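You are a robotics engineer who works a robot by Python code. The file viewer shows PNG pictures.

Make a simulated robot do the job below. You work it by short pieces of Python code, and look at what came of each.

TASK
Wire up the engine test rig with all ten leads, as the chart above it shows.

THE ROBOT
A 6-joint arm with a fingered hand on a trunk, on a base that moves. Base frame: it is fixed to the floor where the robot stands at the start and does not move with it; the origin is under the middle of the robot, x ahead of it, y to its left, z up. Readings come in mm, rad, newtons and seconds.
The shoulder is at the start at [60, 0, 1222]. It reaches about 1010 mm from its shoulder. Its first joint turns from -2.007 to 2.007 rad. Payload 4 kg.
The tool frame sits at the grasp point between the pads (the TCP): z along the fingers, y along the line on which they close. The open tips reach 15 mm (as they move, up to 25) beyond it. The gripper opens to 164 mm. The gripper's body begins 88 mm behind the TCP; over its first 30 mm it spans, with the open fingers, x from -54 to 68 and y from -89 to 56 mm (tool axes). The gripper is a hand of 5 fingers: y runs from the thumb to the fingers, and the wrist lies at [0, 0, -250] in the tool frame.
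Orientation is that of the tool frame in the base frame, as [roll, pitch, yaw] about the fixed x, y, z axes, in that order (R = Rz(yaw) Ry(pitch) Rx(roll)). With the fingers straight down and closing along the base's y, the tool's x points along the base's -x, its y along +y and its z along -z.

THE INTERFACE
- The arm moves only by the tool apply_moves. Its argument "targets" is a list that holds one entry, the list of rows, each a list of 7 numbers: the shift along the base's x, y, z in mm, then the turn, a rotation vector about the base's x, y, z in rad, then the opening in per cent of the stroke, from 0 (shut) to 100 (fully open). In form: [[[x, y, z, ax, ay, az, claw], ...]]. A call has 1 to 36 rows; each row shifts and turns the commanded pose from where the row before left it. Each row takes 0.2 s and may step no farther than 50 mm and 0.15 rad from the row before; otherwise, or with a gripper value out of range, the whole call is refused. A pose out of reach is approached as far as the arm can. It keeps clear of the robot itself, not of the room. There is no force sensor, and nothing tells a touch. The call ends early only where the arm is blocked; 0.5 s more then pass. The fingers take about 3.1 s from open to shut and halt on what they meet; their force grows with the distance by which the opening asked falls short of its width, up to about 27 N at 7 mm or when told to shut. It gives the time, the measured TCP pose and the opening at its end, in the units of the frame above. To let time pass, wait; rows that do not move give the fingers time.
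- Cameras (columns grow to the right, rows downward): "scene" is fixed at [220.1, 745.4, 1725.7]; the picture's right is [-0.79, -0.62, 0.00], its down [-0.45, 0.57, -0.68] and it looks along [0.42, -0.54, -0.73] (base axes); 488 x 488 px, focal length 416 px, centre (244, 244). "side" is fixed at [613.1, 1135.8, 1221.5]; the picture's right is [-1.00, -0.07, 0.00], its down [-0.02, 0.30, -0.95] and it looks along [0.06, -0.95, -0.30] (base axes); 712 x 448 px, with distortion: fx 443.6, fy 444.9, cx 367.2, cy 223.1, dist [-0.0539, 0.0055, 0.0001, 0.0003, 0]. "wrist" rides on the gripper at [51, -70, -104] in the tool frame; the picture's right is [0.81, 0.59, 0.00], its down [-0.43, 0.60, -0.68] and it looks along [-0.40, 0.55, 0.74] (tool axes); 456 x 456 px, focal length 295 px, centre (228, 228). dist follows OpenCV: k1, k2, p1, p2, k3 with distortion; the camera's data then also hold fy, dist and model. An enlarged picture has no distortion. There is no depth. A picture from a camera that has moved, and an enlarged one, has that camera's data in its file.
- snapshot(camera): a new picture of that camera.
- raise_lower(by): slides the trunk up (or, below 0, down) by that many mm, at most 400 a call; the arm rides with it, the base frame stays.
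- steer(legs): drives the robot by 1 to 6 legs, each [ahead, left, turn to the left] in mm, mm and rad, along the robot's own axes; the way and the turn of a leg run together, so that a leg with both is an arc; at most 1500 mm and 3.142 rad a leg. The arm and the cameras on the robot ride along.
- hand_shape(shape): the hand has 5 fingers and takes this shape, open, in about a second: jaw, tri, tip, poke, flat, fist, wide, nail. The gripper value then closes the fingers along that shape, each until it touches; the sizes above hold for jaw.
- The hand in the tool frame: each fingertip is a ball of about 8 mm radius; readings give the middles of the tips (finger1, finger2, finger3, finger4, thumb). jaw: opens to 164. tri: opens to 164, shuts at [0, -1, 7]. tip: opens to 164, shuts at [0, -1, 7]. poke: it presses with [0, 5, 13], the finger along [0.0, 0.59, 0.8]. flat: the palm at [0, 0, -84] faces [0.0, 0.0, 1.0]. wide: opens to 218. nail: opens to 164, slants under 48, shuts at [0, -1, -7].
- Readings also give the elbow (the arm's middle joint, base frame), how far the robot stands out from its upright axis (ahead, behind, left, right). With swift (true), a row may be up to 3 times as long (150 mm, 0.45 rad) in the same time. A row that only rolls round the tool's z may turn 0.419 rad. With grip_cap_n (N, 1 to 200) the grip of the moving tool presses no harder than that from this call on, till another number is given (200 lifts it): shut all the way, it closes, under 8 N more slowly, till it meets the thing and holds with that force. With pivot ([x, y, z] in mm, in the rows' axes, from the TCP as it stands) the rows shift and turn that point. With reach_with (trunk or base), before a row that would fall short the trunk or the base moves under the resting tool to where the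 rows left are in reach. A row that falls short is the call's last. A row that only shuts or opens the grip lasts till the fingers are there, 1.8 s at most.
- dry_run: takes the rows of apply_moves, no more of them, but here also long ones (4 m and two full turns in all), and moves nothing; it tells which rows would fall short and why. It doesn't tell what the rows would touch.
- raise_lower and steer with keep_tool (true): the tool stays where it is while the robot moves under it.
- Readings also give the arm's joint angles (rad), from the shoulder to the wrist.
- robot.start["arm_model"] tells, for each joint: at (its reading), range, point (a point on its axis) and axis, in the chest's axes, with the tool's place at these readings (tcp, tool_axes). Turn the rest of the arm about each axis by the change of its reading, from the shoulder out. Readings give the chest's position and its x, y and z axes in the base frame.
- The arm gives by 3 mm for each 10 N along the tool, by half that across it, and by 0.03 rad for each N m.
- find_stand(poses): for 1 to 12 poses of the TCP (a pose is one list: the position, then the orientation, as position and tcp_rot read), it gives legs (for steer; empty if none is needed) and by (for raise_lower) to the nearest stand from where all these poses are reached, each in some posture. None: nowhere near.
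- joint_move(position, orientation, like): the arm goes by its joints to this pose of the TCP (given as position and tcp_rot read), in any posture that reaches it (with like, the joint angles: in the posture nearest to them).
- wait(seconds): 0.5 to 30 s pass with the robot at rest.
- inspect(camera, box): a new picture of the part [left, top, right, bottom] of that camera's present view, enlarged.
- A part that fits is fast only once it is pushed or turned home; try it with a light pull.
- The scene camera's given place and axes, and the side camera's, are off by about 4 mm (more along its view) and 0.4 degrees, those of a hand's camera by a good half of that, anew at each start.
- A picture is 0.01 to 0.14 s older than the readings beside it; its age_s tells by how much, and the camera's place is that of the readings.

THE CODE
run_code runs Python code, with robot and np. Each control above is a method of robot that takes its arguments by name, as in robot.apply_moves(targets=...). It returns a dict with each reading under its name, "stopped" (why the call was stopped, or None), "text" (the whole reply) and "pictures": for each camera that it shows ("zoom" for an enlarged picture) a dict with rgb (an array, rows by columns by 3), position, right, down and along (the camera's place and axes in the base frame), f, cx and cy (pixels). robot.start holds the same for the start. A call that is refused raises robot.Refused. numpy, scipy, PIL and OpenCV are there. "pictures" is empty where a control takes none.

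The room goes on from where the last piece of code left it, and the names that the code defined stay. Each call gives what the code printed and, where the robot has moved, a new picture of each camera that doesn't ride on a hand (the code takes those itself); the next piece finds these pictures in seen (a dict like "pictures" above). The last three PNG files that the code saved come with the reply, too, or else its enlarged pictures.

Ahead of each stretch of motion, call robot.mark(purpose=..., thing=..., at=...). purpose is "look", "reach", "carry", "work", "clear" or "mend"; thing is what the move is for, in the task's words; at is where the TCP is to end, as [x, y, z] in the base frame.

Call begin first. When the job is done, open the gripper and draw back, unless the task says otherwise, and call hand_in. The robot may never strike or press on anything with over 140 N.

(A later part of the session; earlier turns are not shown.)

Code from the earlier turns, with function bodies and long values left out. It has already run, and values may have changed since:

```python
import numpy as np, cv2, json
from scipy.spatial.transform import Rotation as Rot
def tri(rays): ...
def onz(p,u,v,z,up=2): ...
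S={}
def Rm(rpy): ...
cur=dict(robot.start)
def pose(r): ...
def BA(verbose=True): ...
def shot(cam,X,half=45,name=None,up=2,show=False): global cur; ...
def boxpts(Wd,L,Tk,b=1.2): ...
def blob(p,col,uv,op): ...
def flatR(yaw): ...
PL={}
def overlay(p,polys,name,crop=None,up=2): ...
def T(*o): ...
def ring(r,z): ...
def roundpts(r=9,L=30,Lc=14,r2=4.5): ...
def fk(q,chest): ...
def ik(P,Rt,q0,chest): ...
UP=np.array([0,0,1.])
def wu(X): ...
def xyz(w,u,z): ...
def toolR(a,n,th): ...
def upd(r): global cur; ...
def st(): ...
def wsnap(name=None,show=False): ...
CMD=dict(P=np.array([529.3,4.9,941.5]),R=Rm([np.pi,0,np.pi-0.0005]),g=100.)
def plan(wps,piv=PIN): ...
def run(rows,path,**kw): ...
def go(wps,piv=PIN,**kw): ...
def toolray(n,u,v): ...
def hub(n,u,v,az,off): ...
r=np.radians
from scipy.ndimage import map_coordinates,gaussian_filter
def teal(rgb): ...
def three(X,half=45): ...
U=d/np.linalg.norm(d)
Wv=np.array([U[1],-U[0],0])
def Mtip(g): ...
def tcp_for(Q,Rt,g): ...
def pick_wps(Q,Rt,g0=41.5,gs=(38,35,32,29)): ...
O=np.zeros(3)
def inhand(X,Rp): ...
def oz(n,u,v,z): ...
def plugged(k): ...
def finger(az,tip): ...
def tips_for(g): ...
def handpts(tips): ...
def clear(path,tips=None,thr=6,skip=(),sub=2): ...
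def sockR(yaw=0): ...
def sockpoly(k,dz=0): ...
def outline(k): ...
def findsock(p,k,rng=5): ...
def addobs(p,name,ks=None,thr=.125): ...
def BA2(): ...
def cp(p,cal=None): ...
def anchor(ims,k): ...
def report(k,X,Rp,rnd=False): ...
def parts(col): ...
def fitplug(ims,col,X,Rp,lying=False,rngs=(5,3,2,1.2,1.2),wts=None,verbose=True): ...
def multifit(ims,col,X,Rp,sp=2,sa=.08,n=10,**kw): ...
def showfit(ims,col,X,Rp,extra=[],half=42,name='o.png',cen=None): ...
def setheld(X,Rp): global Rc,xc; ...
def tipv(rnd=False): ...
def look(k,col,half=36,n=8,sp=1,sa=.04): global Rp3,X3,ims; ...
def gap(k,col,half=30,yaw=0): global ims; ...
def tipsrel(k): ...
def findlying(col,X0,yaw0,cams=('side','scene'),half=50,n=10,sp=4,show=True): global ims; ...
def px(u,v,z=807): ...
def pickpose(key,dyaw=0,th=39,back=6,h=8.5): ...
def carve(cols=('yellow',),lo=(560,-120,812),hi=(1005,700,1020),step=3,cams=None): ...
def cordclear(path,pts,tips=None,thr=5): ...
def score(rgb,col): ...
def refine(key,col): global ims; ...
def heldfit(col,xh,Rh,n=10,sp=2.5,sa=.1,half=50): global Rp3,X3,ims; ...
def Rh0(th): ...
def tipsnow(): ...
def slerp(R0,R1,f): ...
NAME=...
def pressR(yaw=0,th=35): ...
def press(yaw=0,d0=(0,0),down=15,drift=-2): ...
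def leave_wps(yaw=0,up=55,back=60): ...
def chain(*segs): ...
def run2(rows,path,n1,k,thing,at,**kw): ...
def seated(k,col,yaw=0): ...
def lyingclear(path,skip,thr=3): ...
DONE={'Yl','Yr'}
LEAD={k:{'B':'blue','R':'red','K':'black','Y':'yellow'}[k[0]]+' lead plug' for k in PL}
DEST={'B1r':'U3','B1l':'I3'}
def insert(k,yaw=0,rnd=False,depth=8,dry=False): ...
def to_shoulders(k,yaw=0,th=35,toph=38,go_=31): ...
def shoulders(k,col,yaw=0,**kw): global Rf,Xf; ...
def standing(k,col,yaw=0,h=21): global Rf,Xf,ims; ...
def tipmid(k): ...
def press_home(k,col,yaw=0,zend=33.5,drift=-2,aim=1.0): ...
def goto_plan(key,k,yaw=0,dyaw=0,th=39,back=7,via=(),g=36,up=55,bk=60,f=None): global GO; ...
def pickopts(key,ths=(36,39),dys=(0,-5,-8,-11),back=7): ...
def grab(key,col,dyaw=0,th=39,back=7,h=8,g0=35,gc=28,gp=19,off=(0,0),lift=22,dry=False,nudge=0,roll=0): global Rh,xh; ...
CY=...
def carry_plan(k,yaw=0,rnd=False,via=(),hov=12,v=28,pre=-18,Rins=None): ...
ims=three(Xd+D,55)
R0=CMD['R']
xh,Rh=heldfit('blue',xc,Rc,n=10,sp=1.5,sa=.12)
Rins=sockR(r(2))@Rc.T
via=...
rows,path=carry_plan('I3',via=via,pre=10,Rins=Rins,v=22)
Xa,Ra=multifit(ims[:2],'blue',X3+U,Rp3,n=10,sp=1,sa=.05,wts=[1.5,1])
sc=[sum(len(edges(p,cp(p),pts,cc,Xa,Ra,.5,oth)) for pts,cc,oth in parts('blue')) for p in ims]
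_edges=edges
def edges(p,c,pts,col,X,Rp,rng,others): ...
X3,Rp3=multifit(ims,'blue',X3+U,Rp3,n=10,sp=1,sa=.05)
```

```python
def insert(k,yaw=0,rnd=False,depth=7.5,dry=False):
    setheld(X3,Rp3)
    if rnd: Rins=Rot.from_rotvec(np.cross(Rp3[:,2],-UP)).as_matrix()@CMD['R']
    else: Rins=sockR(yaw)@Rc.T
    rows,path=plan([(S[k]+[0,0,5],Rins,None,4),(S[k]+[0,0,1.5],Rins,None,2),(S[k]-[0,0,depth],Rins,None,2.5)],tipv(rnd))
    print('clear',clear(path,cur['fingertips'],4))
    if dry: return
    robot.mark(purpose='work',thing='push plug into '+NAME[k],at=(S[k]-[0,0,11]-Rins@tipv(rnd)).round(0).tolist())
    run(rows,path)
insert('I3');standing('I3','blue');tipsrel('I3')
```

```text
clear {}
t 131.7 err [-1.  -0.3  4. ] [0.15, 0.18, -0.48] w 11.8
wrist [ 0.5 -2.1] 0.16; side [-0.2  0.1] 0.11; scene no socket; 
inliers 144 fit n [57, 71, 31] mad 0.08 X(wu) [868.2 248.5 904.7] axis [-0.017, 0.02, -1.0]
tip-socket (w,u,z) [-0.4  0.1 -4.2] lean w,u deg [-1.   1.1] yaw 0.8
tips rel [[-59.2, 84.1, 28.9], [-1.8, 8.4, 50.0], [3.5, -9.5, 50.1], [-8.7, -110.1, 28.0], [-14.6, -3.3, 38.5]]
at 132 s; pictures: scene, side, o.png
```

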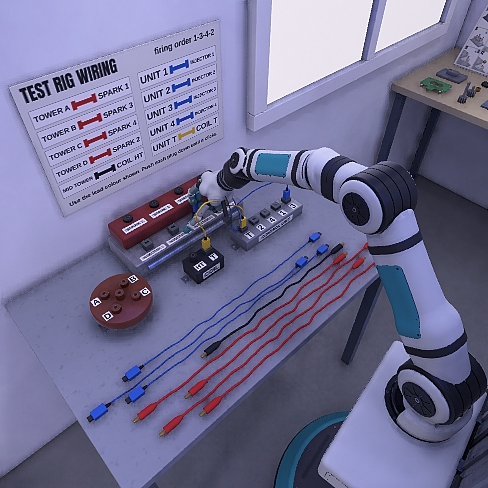

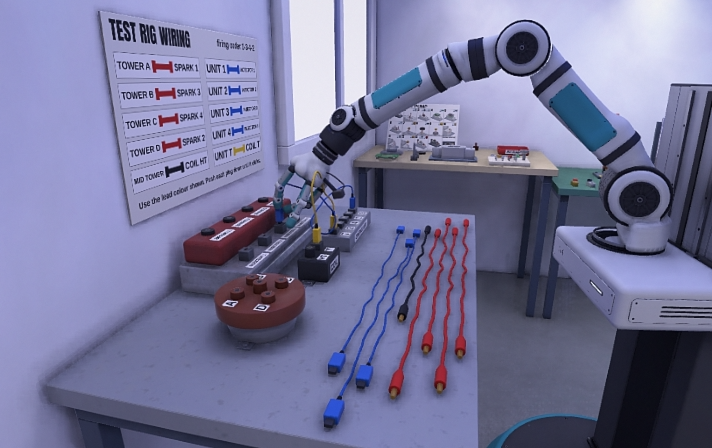

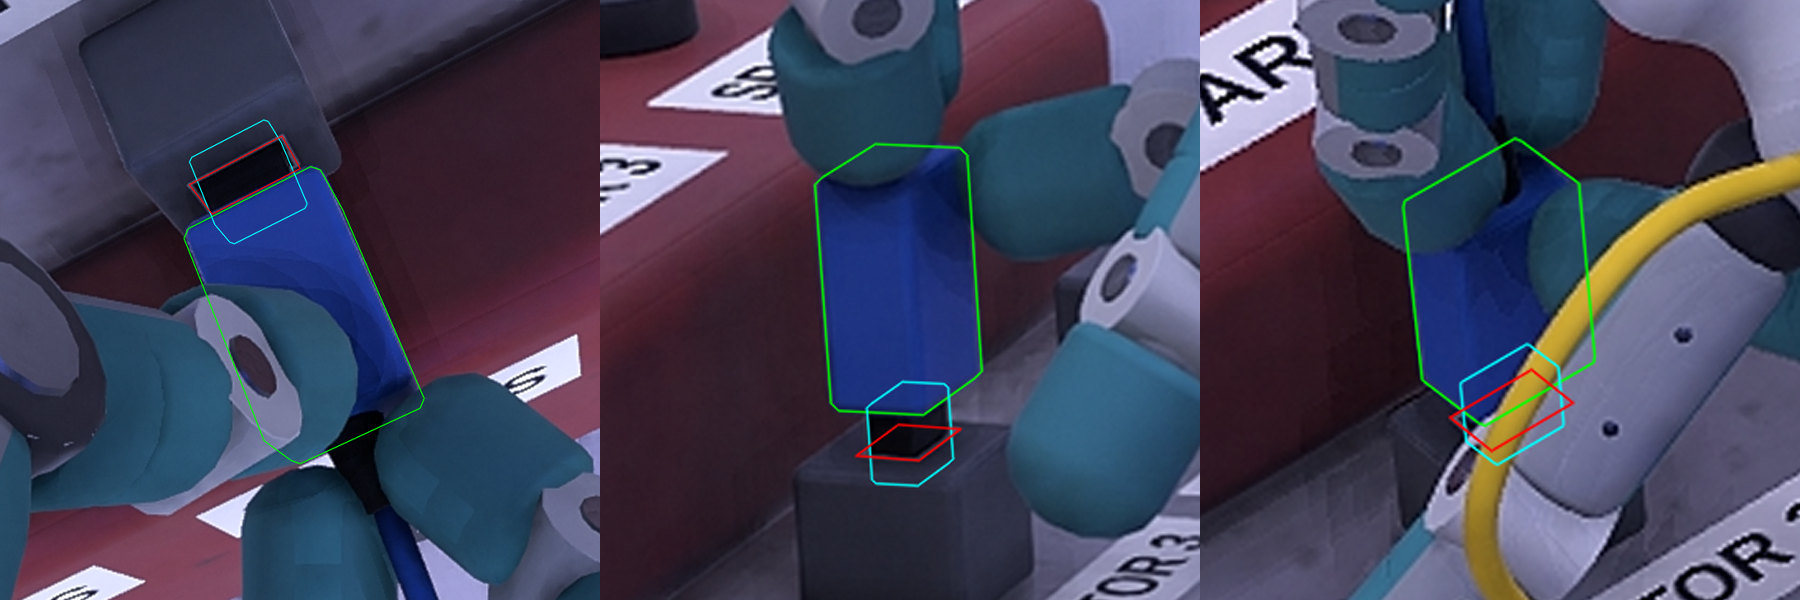

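```python
def press_on(k,col,down=11.5,drift=-3,yaw=0,lat=(0,0)):
    n=CMD['R'][:,2]*[1,1,0];n/=np.linalg.norm(n);P0=CMD['P'].copy()+lat[0]*Wv+lat[1]*U
    go([(P0+[0,0,-down+.5]+drift*.7*n,None,None,2.5),(P0+[0,0,-down]+drift*n,None,None,2)],O);tipsrel(k);standing(k,col,yaw,17)
press_on('I3','blue')
```

```text
t 133.0 err [-0.6  1.3  6. ] [0.07, -0.12, -0.48] w 12.4
tips rel [[-61.8, 84.9, 19.1], [-2.7, 11.3, 40.5], [3.4, -7.9, 41.4], [-11.2, -109.3, 18.6], [-17.2, -2.5, 28.9]]
wrist no socket; side no socket; scene no socket; 
inliers 124 fit n [44, 71, 30] mad 0.1 X(wu) [868.6 249.2 898.6] axis [-0.04, 0.021, -0.999]
tip-socket (w,u,z) [ -0.6   0.9 -10.4] lean w,u deg [-2.3  1.2] yaw 3.0
at 133 s; pictures: scene, side, o.png
```

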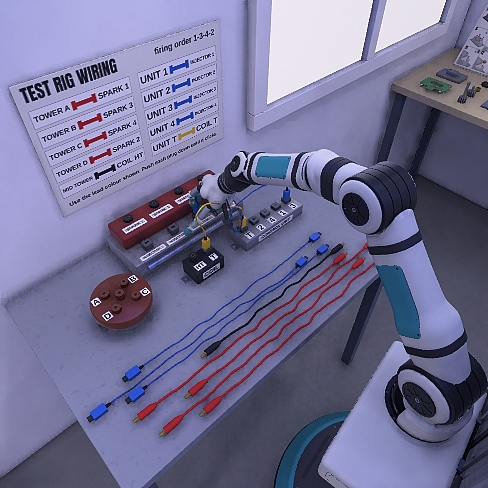

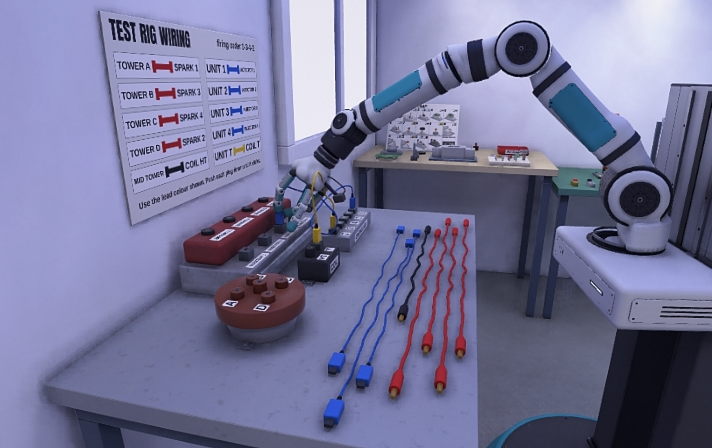

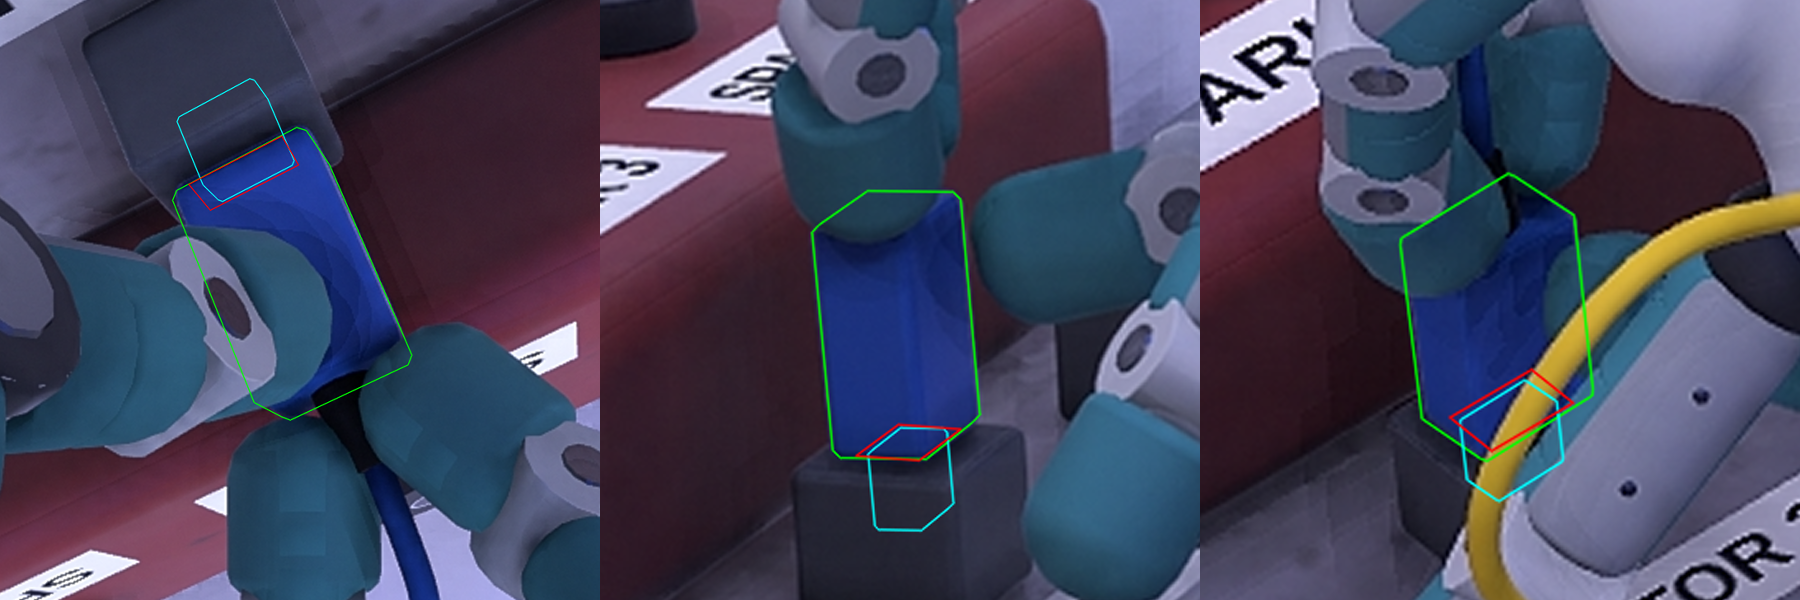

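```python
plugged('I3');shot('scene',xyz(810,180,930),190,'s7',show=True);shot('side',xyz(810,200,940),120,'d7',show=True);wsnap('w',True)
```

```text
at 133 s; pictures: s7.png, d7.png, w.png
```

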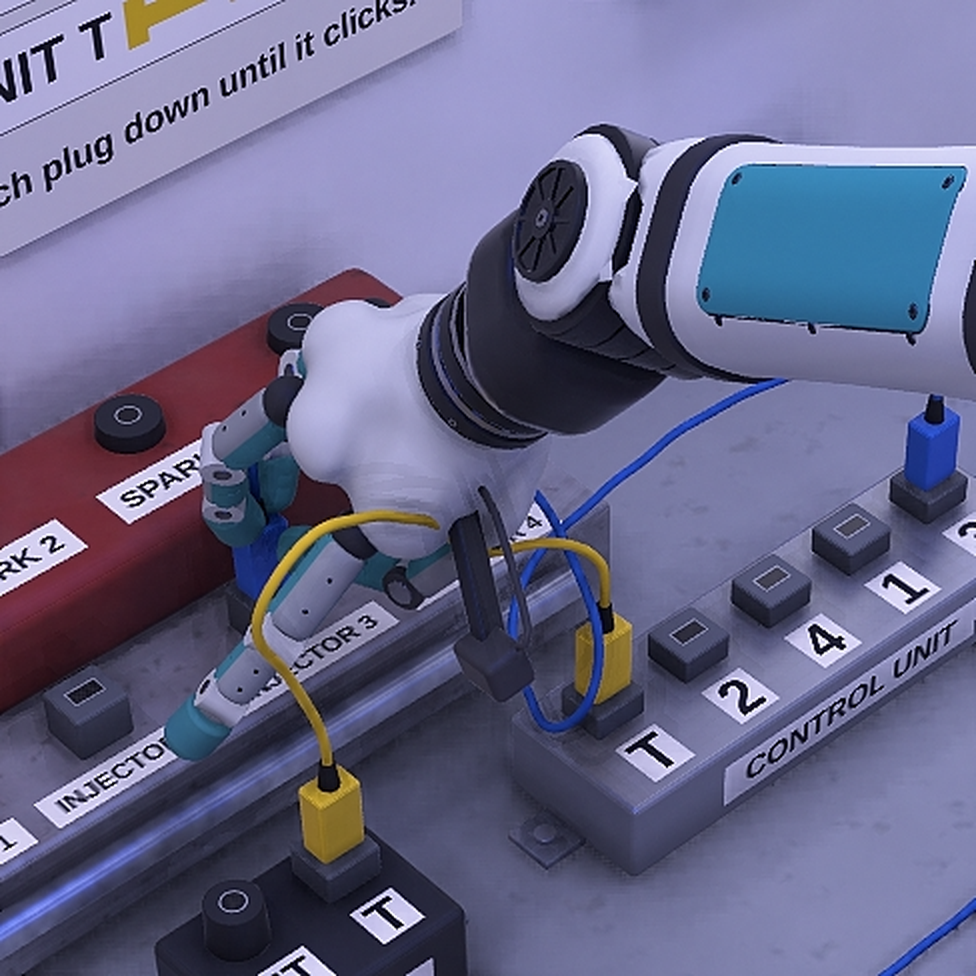

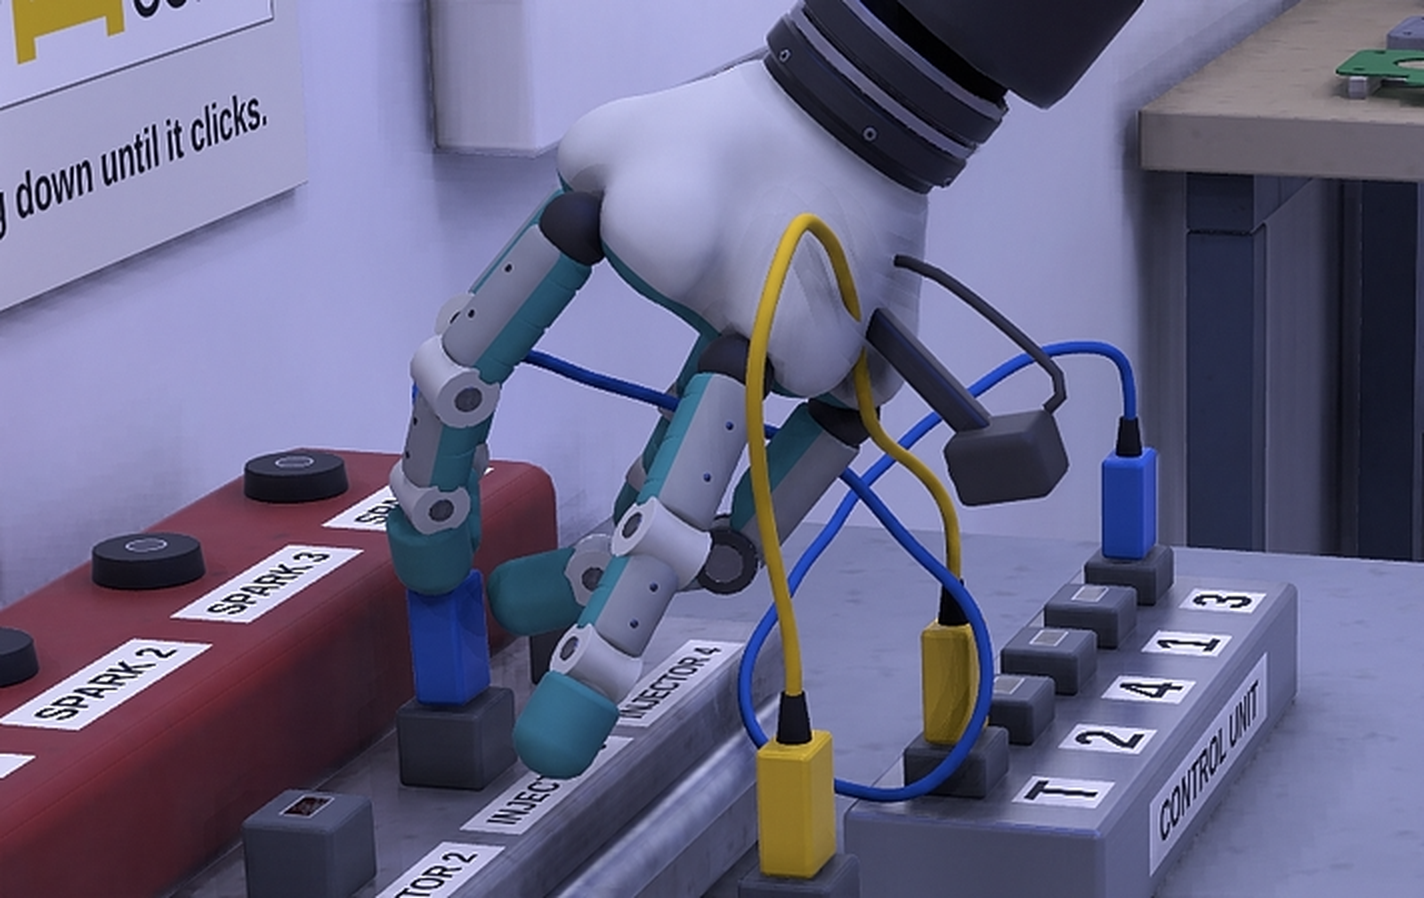

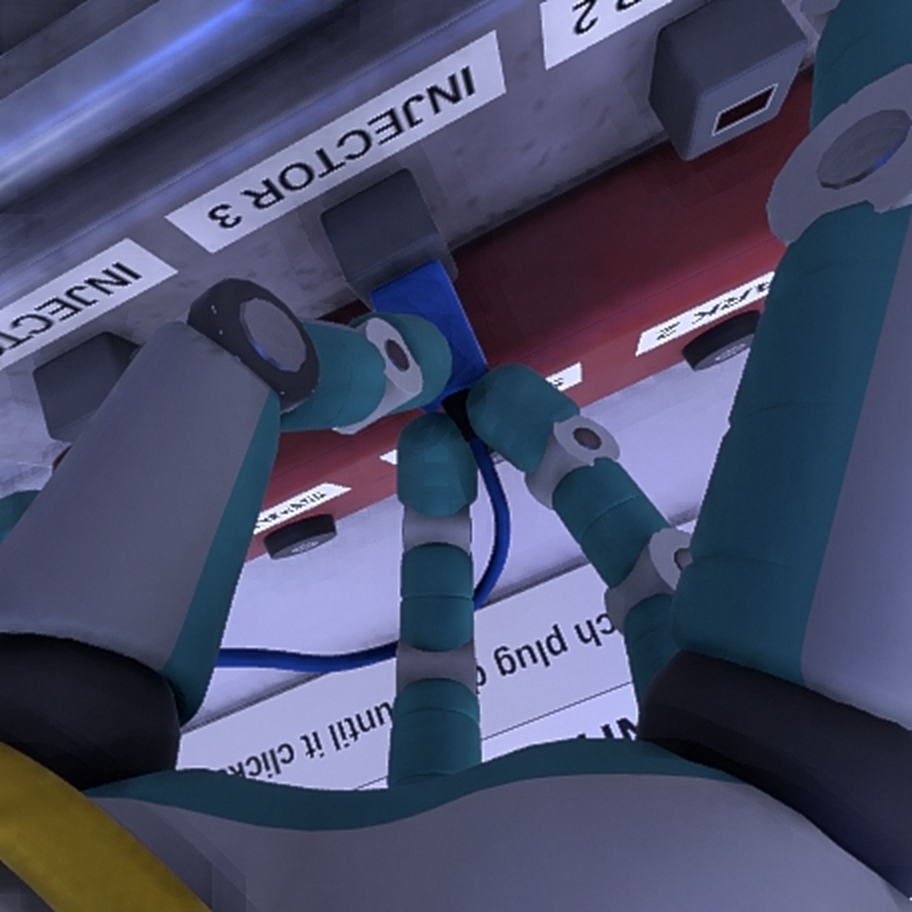

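```python
PL['B2l']=findlying('blue',*PL['B2l'],show=False,n=3,sp=2);print(np.degrees(PL['B2l'][1]))
TL=np.array([[97,-32,1],[9,9.5,6],[-9,9.5,6],[-97,-32,1],[0,-10,4.5]])
def sleeveopts(key,ths=(41,45),dys=(0,-5),back=25):
    for th_ in ths:
        for dy in dys:
            Q,Rt=pickpose(key,dy,th_,back,8);pp=[(tcp_for(Q,Rt,g),Rt,g) for g in(20,9)]
            print(th_,dy,clear(pp,None,7,skip=('table',),sub=1),clear([(tcp_for(Q,Rt,5),Rt,5)],TL,7),lyingclear(pp,[key]))
sleeveopts('B2l')
```

```text
inliers 191 fit n [87, 123] mad 0.16 X(wu) [602.6 659.7 805.8] axis [0.001, 1.0, 0.027]
80.93899086980119
41 0 {'dist/f1.5': (0.3, 1)} {'table/f2.5': (-1.0, 0), 'table/f3.5': (-1.0, 0), 'dist/f1.3': (5.5, 0)} {}
41 -5 {'dist/f1.6': (-5.3, 1)} {'table/f2.5': (-1.0, 0), 'table/f3.5': (-1.0, 0), 'dist/f1.5': (2.2, 0)} {}
45 0 {'dist/f1.5': (2.9, 1)} {'table/f2.7': (0.1, 0), 'table/f3.7': (0.1, 0)} {}
45 -5 {'dist/f1.5': (-3.1, 1)} {'table/f2.7': (0.1, 0), 'table/f3.7': (0.1, 0), 'dist/f1.5': (4.0, 0)} {}
at 133 s; pictures: 353_zoom.png, 354_zoom.png
```

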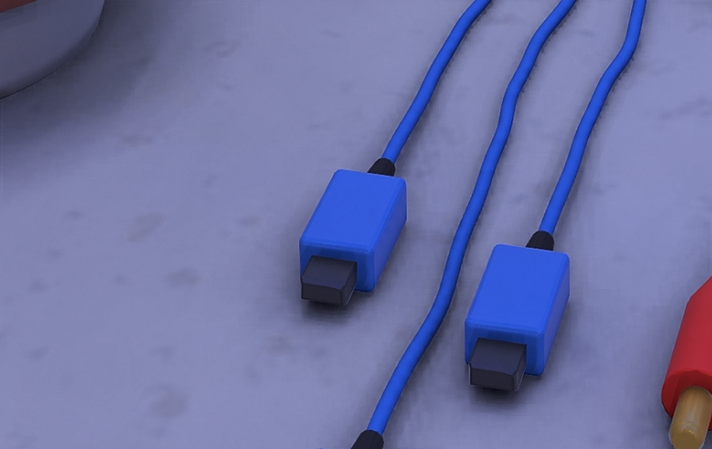

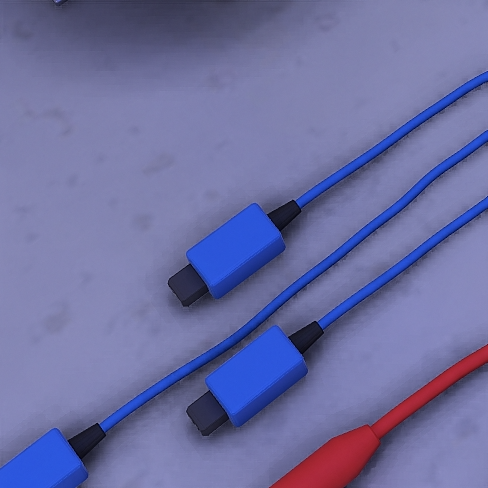

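```python
def goto_plan(key,k,lw,dyaw=0,th=46,back=25,via=(),g=20,f=None,h=8,hov=30):
    global GO
    Q,Rt=pickpose(key,dyaw,th,back,h);a=flatR(PL[key][1])[:,2]
    fs=f or [(i+1)/(len(via)+1.2) for i in range(len(via))]
    rows,path=chain((lw,O),([(v,slerp(CMD['R'],Rt,ff),g,40) for v,ff in zip(via,fs)]+[(Q+[0,0,hov+42]-20*a,Rt,g,38),(Q+[0,0,hov],Rt,g,24)],Mtip(g)))
    n1=len(plan(lw,O)[0]);d=robot.dry_run(targets=[rows[:36]])['text'];pp=[(tcp_for(Q,Rt,gg),Rt,gg) for gg in(g,g-8)]
    print(len(rows),clear(path[3:],None,8),'| pick',clear(pp,None,6,skip=('table',)),lyingclear(pp,[key]),d.split('\n')[0] if d.startswith('every') else d)
    GO=(rows,path,n1,k,LEAD[key],tcp_for(Q,Rt,g-8));return path
def leave_up(up=130,back=20,g=22):
    n=CMD['R'][:,2]*[1,1,0];n/=np.linalg.norm(n);P0=CMD['P'].copy()
    return [(P0+[0,0,11]+2*n,None,None,6),(P0+[0,0,16]+1*n,None,g-4,6),(P0+[0,0,30]-5*n,None,g,14),(P0+[0,0,up]-back*n,None,g,34)]
DEST.update(B2l='I1',B2r='U1')
path=goto_plan('B2l','I3',leave_up(150,15),dyaw=1,via=[xyz(760,380,1075),xyz(630,560,960)],f=[.25,.85])
run2(*GO);refine('B2l','blue');seated('I3','blue');
```

```text
29 {} | pick {'dist/f1.4': (5.8, 1)} {} every row is in reach
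t 135.3 err [-1.   1.   0.8] [0.24, 0.36, -0.42] w 36.9
t 140.4 err [-2.3  1.2  0.5] [-0.13, 0.08, -0.02] w 33.6
inliers 99 fit n [102] mad 0.06 X(wu) [600.1 663.1 806. ] axis [0.001, 1.0, -0.012]
  wrist only [600.1 663.1 806. ] 80.9
inliers 200 fit n [47, 63, 122] mad 0.11 X(wu) [601.5 660.  808.1] axis [0.003, 1.0, 0.026]
  moved [-1.1  0.3  2.3] 80.8
inliers 133 fit n [82, 70] mad 0.08 X(wu) [868.3 248.6 898.5] axis [-0.016, 0.033, -0.999]
I3 tip-socket (w,u,z) [ -0.3   0.6 -10.4] lean w,u deg [-0.9  1.9] yaw 2.8
at 140 s; pictures: scene, side, o.png
```

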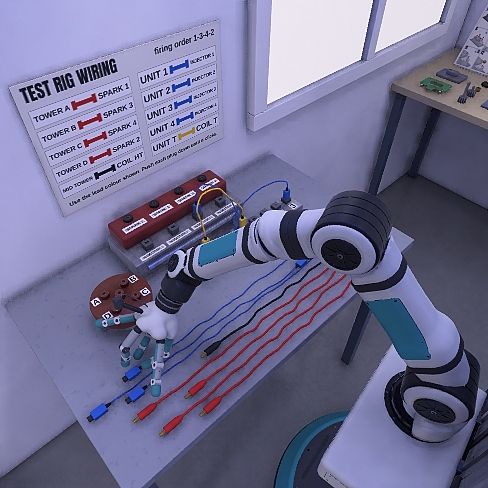

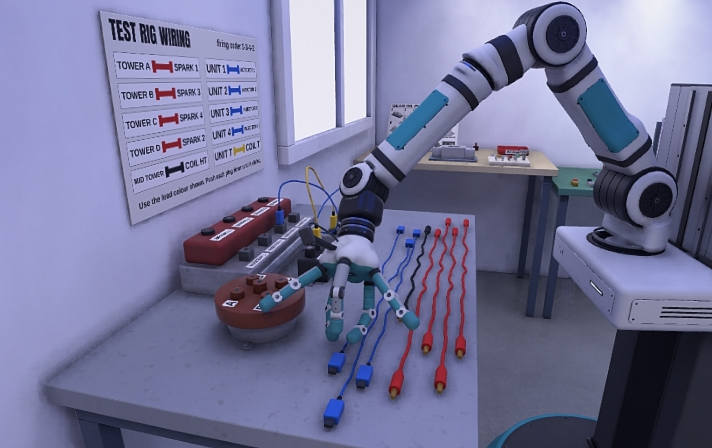

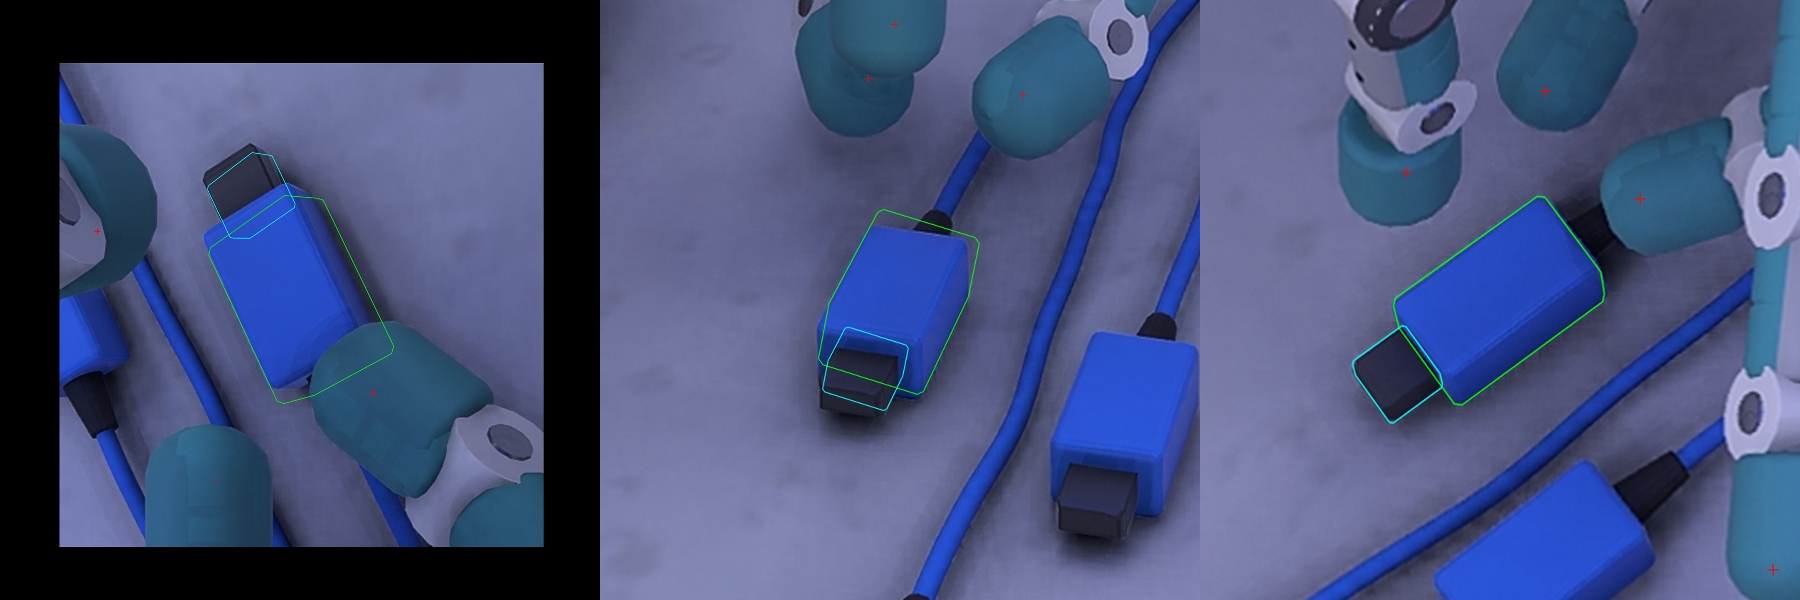

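```python
def refine(key,col,show=True):
    global ims
    X,yaw=PL[key];ims=three(X,45)
    Xf,Rf=multifit(ims[:1],col,X,flatR(yaw),lying=1,n=4,sp=2);a=Rf[:,2];PL[key]=(Xf,np.arctan2(a[1],a[0]));print('  moved',(wu(Xf)-wu(X)),round(np.degrees(PL[key][1]),1),'roll',round(np.degrees(np.arcsin(Rf[2,0])),1))
    P,R=pose(cur)
    if show: showfit(ims,col,Xf,Rf,[(P+R@t,(255,0,0)) for t in np.array(cur['fingertips'])],half=55)
def grabs(key,col,dyaw=0,th=46,back=25.5,h=7.5,g0=20,gp=6,cap=4,lift=24,off=(0,0)):
    global xh,Rh
    Q,Rt=pickpose(key,dyaw,th,back,h);e=pose(cur)[0]-CMD['P'];Q=Q-[e[0],e[1],0]+off[0]*Wv+off[1]*U
    wps=[(tcp_for(Q+[0,0,13],Rt,g0),Rt,g0,14),(tcp_for(Q+[0,0,2],Rt,g0),Rt,g0,6),(tcp_for(Q+[0,0,.5],Rt,16),Rt,16,6),(tcp_for(Q,Rt,12.5),Rt,12,6),(tcp_for(Q,Rt,10),Rt,9,6),(tcp_for(Q,Rt,8),Rt,gp,6),(None,None,gp,6)]
    rows,path=plan(wps,O);print('clear',clear(path,None,3,skip=('table',)),lyingclear(path[:6],[key]))
    robot.mark(purpose='reach',thing=LEAD[key],at=path[-1][0].round(0).tolist())
    run(rows,path,grip_cap_n=cap)
    robot.mark(purpose='carry',thing=LEAD[key]+' to '+NAME[DEST[key]],at=(S[DEST[key]]+[0,0,40]).round(0).tolist())
    P0=CMD['P'].copy();go([(P0+[0,0,5],None,None,5),(P0+[0,0,lift],None,None,10)],O);print(cur['fingertips']);DONE.add(key)
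    Rh=Rh0(th-2);xh,Rh=heldfit(col,np.array([0,9.5,6])+26.5*Rh[:,2],Rh,n=10);setheld(X3,Rp3)
refine('B2l','blue',False);grabs('B2l','blue',dyaw=1)
```

```text
inliers 98 fit n [102] mad 0.06 X(wu) [600.2 663.  806.1] axis [0.002, 1.0, -0.011]
  moved [-1.3  3.  -2. ] 80.8 roll -5.2
clear {} {}
t 142.7 err [-1.7 -0.5  1.1] [-0.28, 0.21, -0.03] w 13.7
t 143.9 err [-1.6  0.4  2.5] [-0.3, 0.1, 0.08] w 13.7
[[98.2, -32.1, 0.4], [9.3, 9.2, 6.2], [-10.2, 9.0, 5.5], [-96.7, -30.7, 0.3], [-0.1, -10.9, 3.6]]
inliers 188 fit n [60, 61, 98] mad 0.14 X(wu) [599.  662.1 831.6] axis [-0.032, 0.999, -0.04]
in hand [-1.5 -5.4 25.9] theta 44.0 skew -0.9 width axis [0.98, -0.14, -0.11] tips in plug [[10.9, -1.3, -24.5], [-8.2, -5.4, -24.5], [4.7, -19.0, -12.2]]
at 144 s; pictures: scene, side, o.png
```

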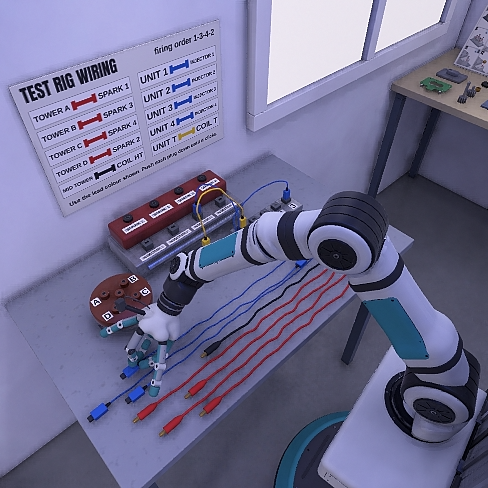

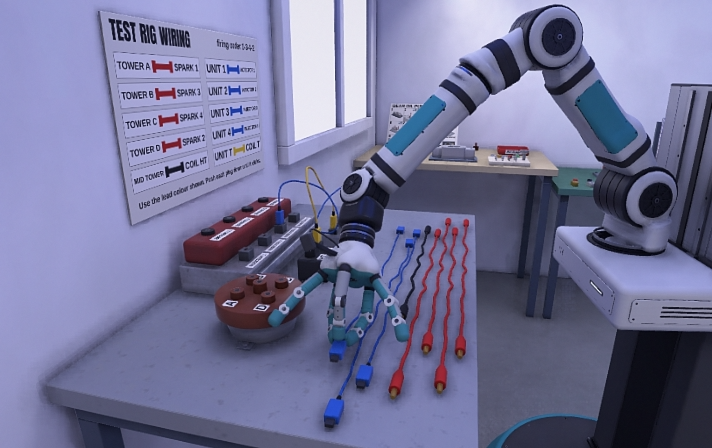

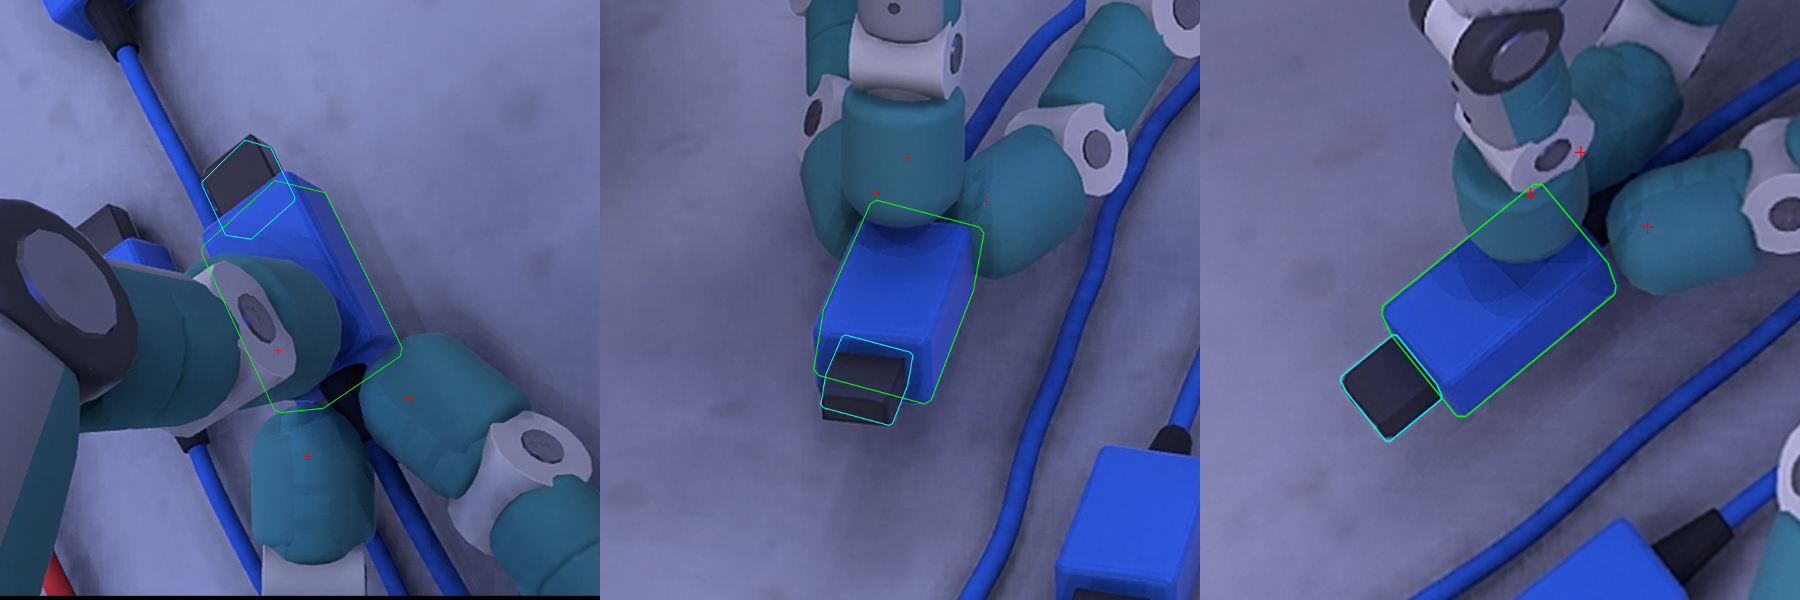

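```python
def heldfit(col,xh,Rh,n=8,sp=2,sa=.08,half=50):
    global ims,X3,Rp3
    P,R=pose(cur);ims=three(P+R@xh,50)
    Xw,Rw=multifit(ims[:1],col,P+R@xh,R@Rh,n=n//2,sp=sp,sa=sa*.5,verbose=False)
    c=cp(ims[0])
    Xs,Rs=multifit(ims[1:],col,P+R@xh,R@Rh,n=n,sp=sp,sa=sa,verbose=False)
    d=Xs-Xw;d-=(d@c['along'])*c['along']
    if np.linalg.norm(d)<5: ims[0]['shift']=d;X0,R0=Xs,Rs
    else: X0,R0=Xw,Rw;print('cams disagree',d)
    X3,Rp3=multifit(ims,col,X0,R0,n=4,sp=1,sa=.04);print('wrist shift',wu(d))
    showfit(ims,col,X3,Rp3,[(P+R@t,(255,0,0)) for t in np.array(cur['fingertips'])],half=half);return inhand(X3,Rp3)
xh,Rh=heldfit('blue',xh,Rh0(44));setheld(X3,Rp3)
Rins=sockR()@Rc.T;R0=CMD['R']
rows,path=carry_plan('I1',via=[(xyz(610,660,880),slerp(R0,Rins,.15),None,25),(xyz(680,540,935),slerp(R0,Rins,.65),None,28),(xyz(790,460,935),Rins,None,28)])
run(rows,path);print(cur['fingertips']);look('I1','blue',n=10,sp=2,sa=.1)
```

```text
Traceback (most recent call last):
  File "code87", line 12, in <module>
    xh,Rh=heldfit('blue',xh,Rh0(44));setheld(X3,Rp3)
          ~~~~~~~^^^^^^^^^^^^^^^^^^^
  File "code87", line 4, in heldfit
    Xw,Rw=multifit(ims[:1],col,P+R@xh,R@Rh,n=n//2,sp=sp,sa=sa*.5,verbose=False)
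          ~~~~~~~~^^^^^^^^^^^^^^^^^^^^^^^^^^^^^^^^^^^^^^^^^^^^^^^^^^^^^^^^^^^^^
  File "code32", line 69, in multifit
    print('inliers',best[0],end=' ');return fitplug(ims,col,best[1],best[2],rngs=(1.2,),**kw)
                    ~~~~^^^
TypeError: 'NoneType' object is not subscriptable
at 144 s; pictures: 373_zoom.png, 374_zoom.png, 375_zoom.png
```

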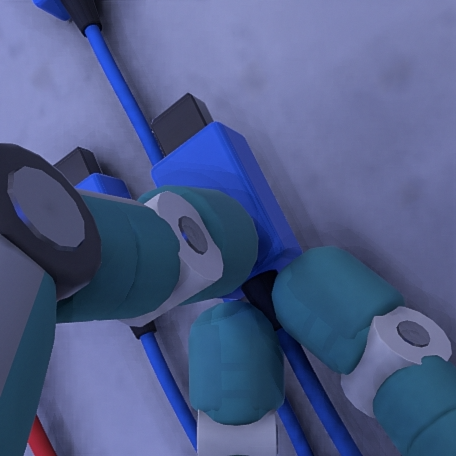

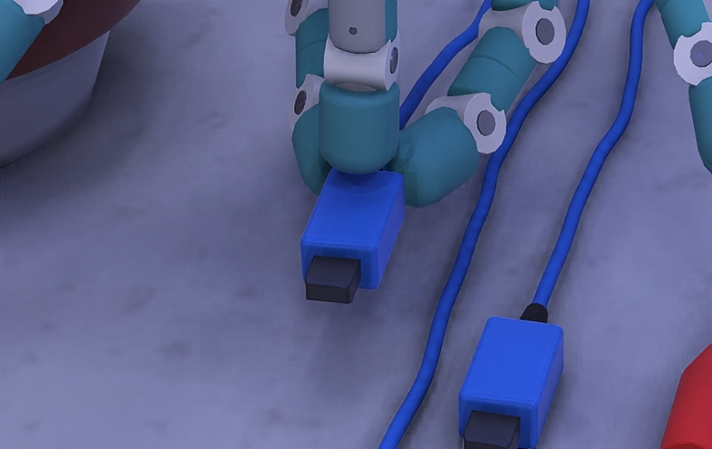

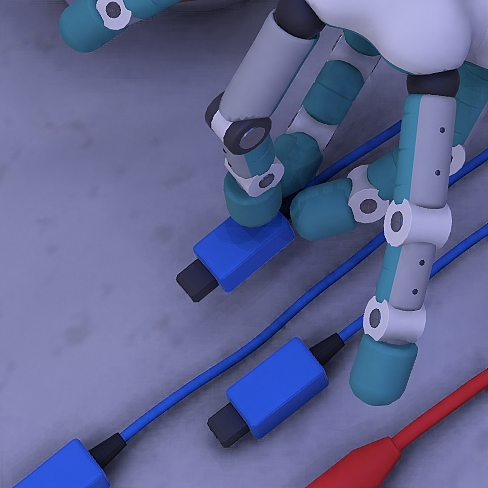

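```python
def multifit(ims,col,X,Rp,sp=2,sa=.08,n=10,verbose=True,**kw):
    best=None;rs=np.random.RandomState(0);cs=[cp(p) for p in ims]
    for i in range(n):
        X0=X+(rs.randn(3)*sp if i else 0);R0=Rot.from_rotvec(rs.randn(3)*sa*(i>0)*np.array([0,0,1] if kw.get('lying') else 1)).as_matrix()@Rp
        X1,R1=fitplug(ims,col,X0,R0,verbose=False,rngs=(5,3,2,1.2,1.2) if i%2 else (3,2,1.2,1.2),**kw)
        sc=sum(len(edges(p,c,pts,cc,X1,R1,.5,oth)) for p,c in zip(ims,cs) for pts,cc,oth in parts(col))
        if best is None or sc>best[0]: best=(sc,X1,R1)
    if verbose: print('inliers',best[0],end=' ')
    return fitplug(ims,col,best[1],best[2],rngs=(1.2,),verbose=verbose,**kw)
xh,Rh=heldfit('blue',xh,Rh0(44));setheld(X3,Rp3)
Rins=sockR()@Rc.T;R0=CMD['R']
rows,path=carry_plan('I1',via=[(xyz(610,660,880),slerp(R0,Rins,.15),None,25),(xyz(680,540,935),slerp(R0,Rins,.65),None,28),(xyz(790,460,935),Rins,None,28)])
```

```text
inliers 193 fit n [56, 60, 97] mad 0.13 X(wu) [599.5 661.9 830.7] axis [-0.043, 0.999, -0.027]
wrist shift [-0.5 -1.6  0. ]
in hand [-1.  -4.6 26.4] theta 44.8 skew -1.5 width axis [0.97, 0.15, 0.19] tips in plug [[8.3, -6.6, -24.3], [-10.8, -2.5, -24.1], [-4.4, -20.1, -11.8]]
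24 rows; path {} | at catch {}
every row is in reach
at 144 s; pictures: scene, side, o.png
```

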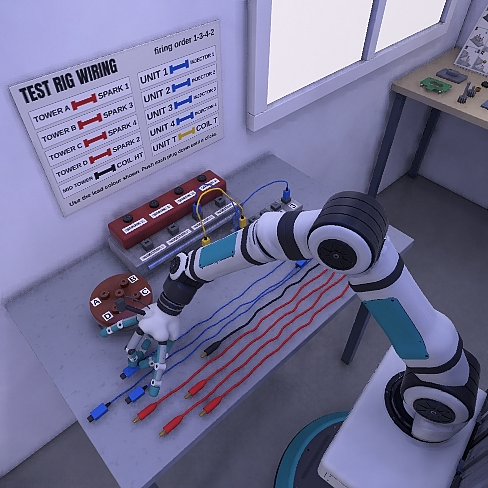

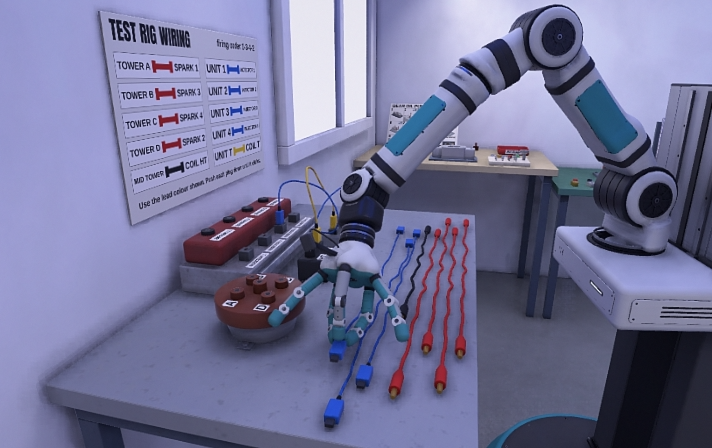

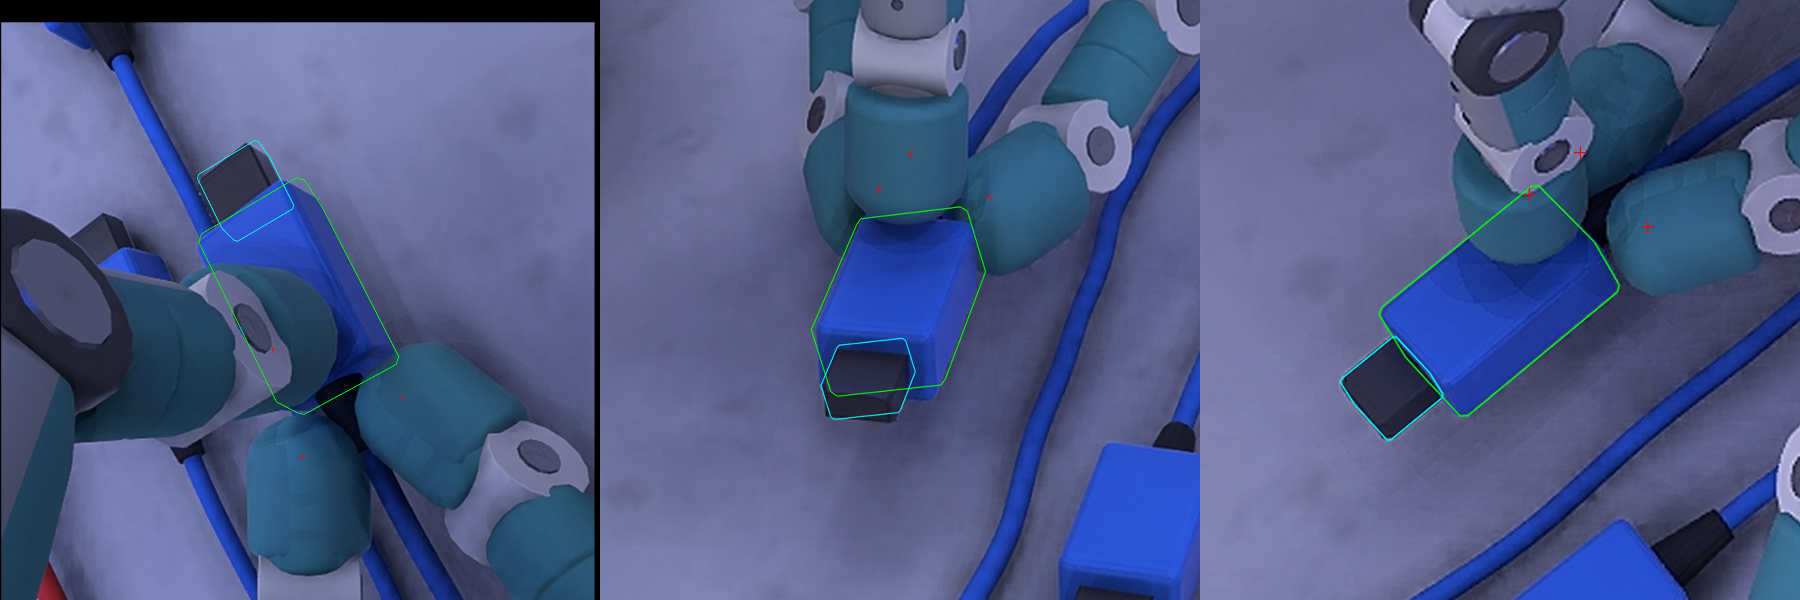

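```python
def nominal(th,skew=0):
    P,R=pose(cur);Rh=Rh0(th);Rh=Rh@Rot.from_rotvec([0,r(skew),0]).as_matrix();setheld(X3,R@Rh)
nominal(44.5,-1)
Rins=sockR()@Rc.T;R0=CMD['R']
rows,path=carry_plan('I1',via=[(xyz(610,660,880),slerp(R0,Rins,.15),None,25),(xyz(680,540,935),slerp(R0,Rins,.65),None,28),(xyz(790,460,935),Rins,None,28)])
run(rows,path);print(cur['fingertips']);look('I1','blue',n=10,sp=2,sa=.1)
```

```text
23 rows; path {} | at catch {}
every row is in reach
t 148.9 err [-0.7  0.1  0.5] [0.28, -0.06, -0.01] w 13.8
[[98.2, -32.1, 0.4], [9.3, 9.2, 6.2], [-10.2, 9.0, 5.5], [-96.7, -30.7, 0.3], [-0.1, -10.9, 3.6]]
wrist [ 0.9 -1.5] 0.21; side [-0.2  0.1] 0.14; scene [-0.1 -0.1] 0.1; 
inliers 107 fit n [68, 38, 19] mad 0.1 X(wu) [864.2 431.  919.6] axis [-0.063, 0.08, -0.995]
in hand [ -0.6 -10.   23.7] theta 47.8 skew 3.2 width axis [1.0, 0.09, 0.01] tips in plug [[11.3, -0.8, -25.4], [-8.1, -0.1, -26.8], [0.1, -15.5, -12.8]]
tip-socket (w,u,z) [-5.8  4.3 10.9] lean w,u deg [-3.6  4.6] yaw -3.9
at 149 s; pictures: scene, side, o.png
```

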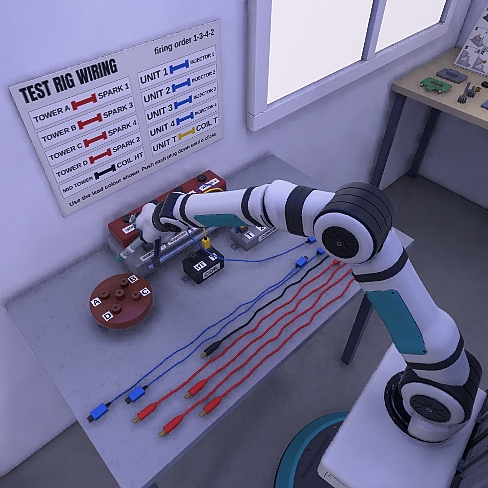

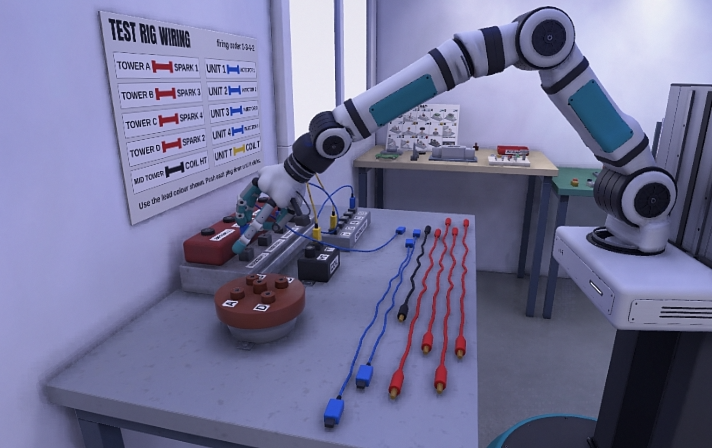

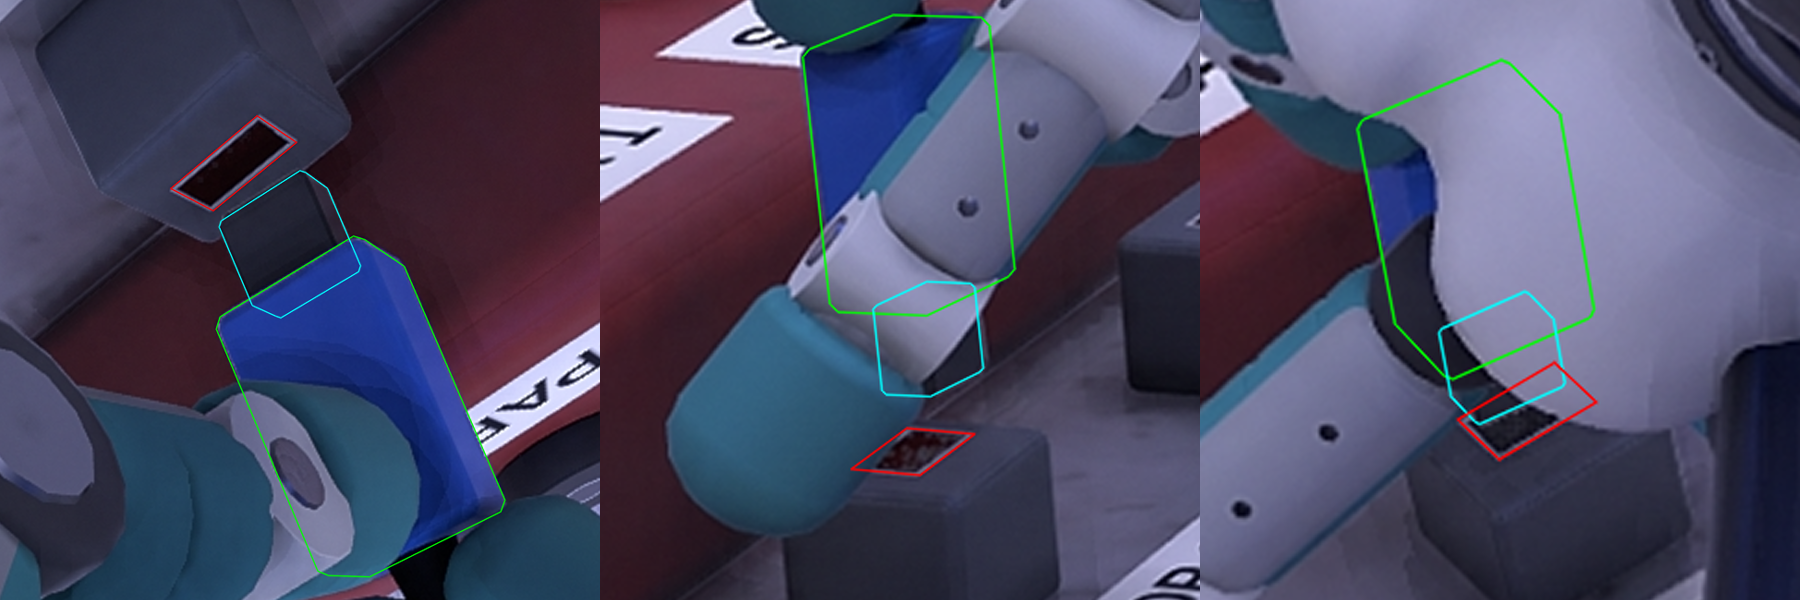

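```python
insert('I1');standing('I1','blue');tipsrel('I1')
```

```text
clear {}
t 151.0 err [-1.2  1.2  4.2] [0.14, -0.2, -0.2] w 14.2
wrist [ 0.3 -1.4] 0.13; side no socket; scene no socket; 
inliers 106 fit n [55, 53, 17] mad 0.09 X(wu) [870.2 428.8 905.6] axis [-0.069, 0.002, -0.998]
tip-socket (w,u,z) [ 0.1  0.1 -3.2] lean w,u deg [-3.9  0.1] yaw 0.2
tips rel [[-39.0, 97.2, 16.7], [-0.0, 12.4, 49.9], [-0.5, -7.4, 50.6], [-25.4, -96.9, 29.1], [-16.1, 1.1, 36.0]]
at 151 s; pictures: scene, side, o.png
```

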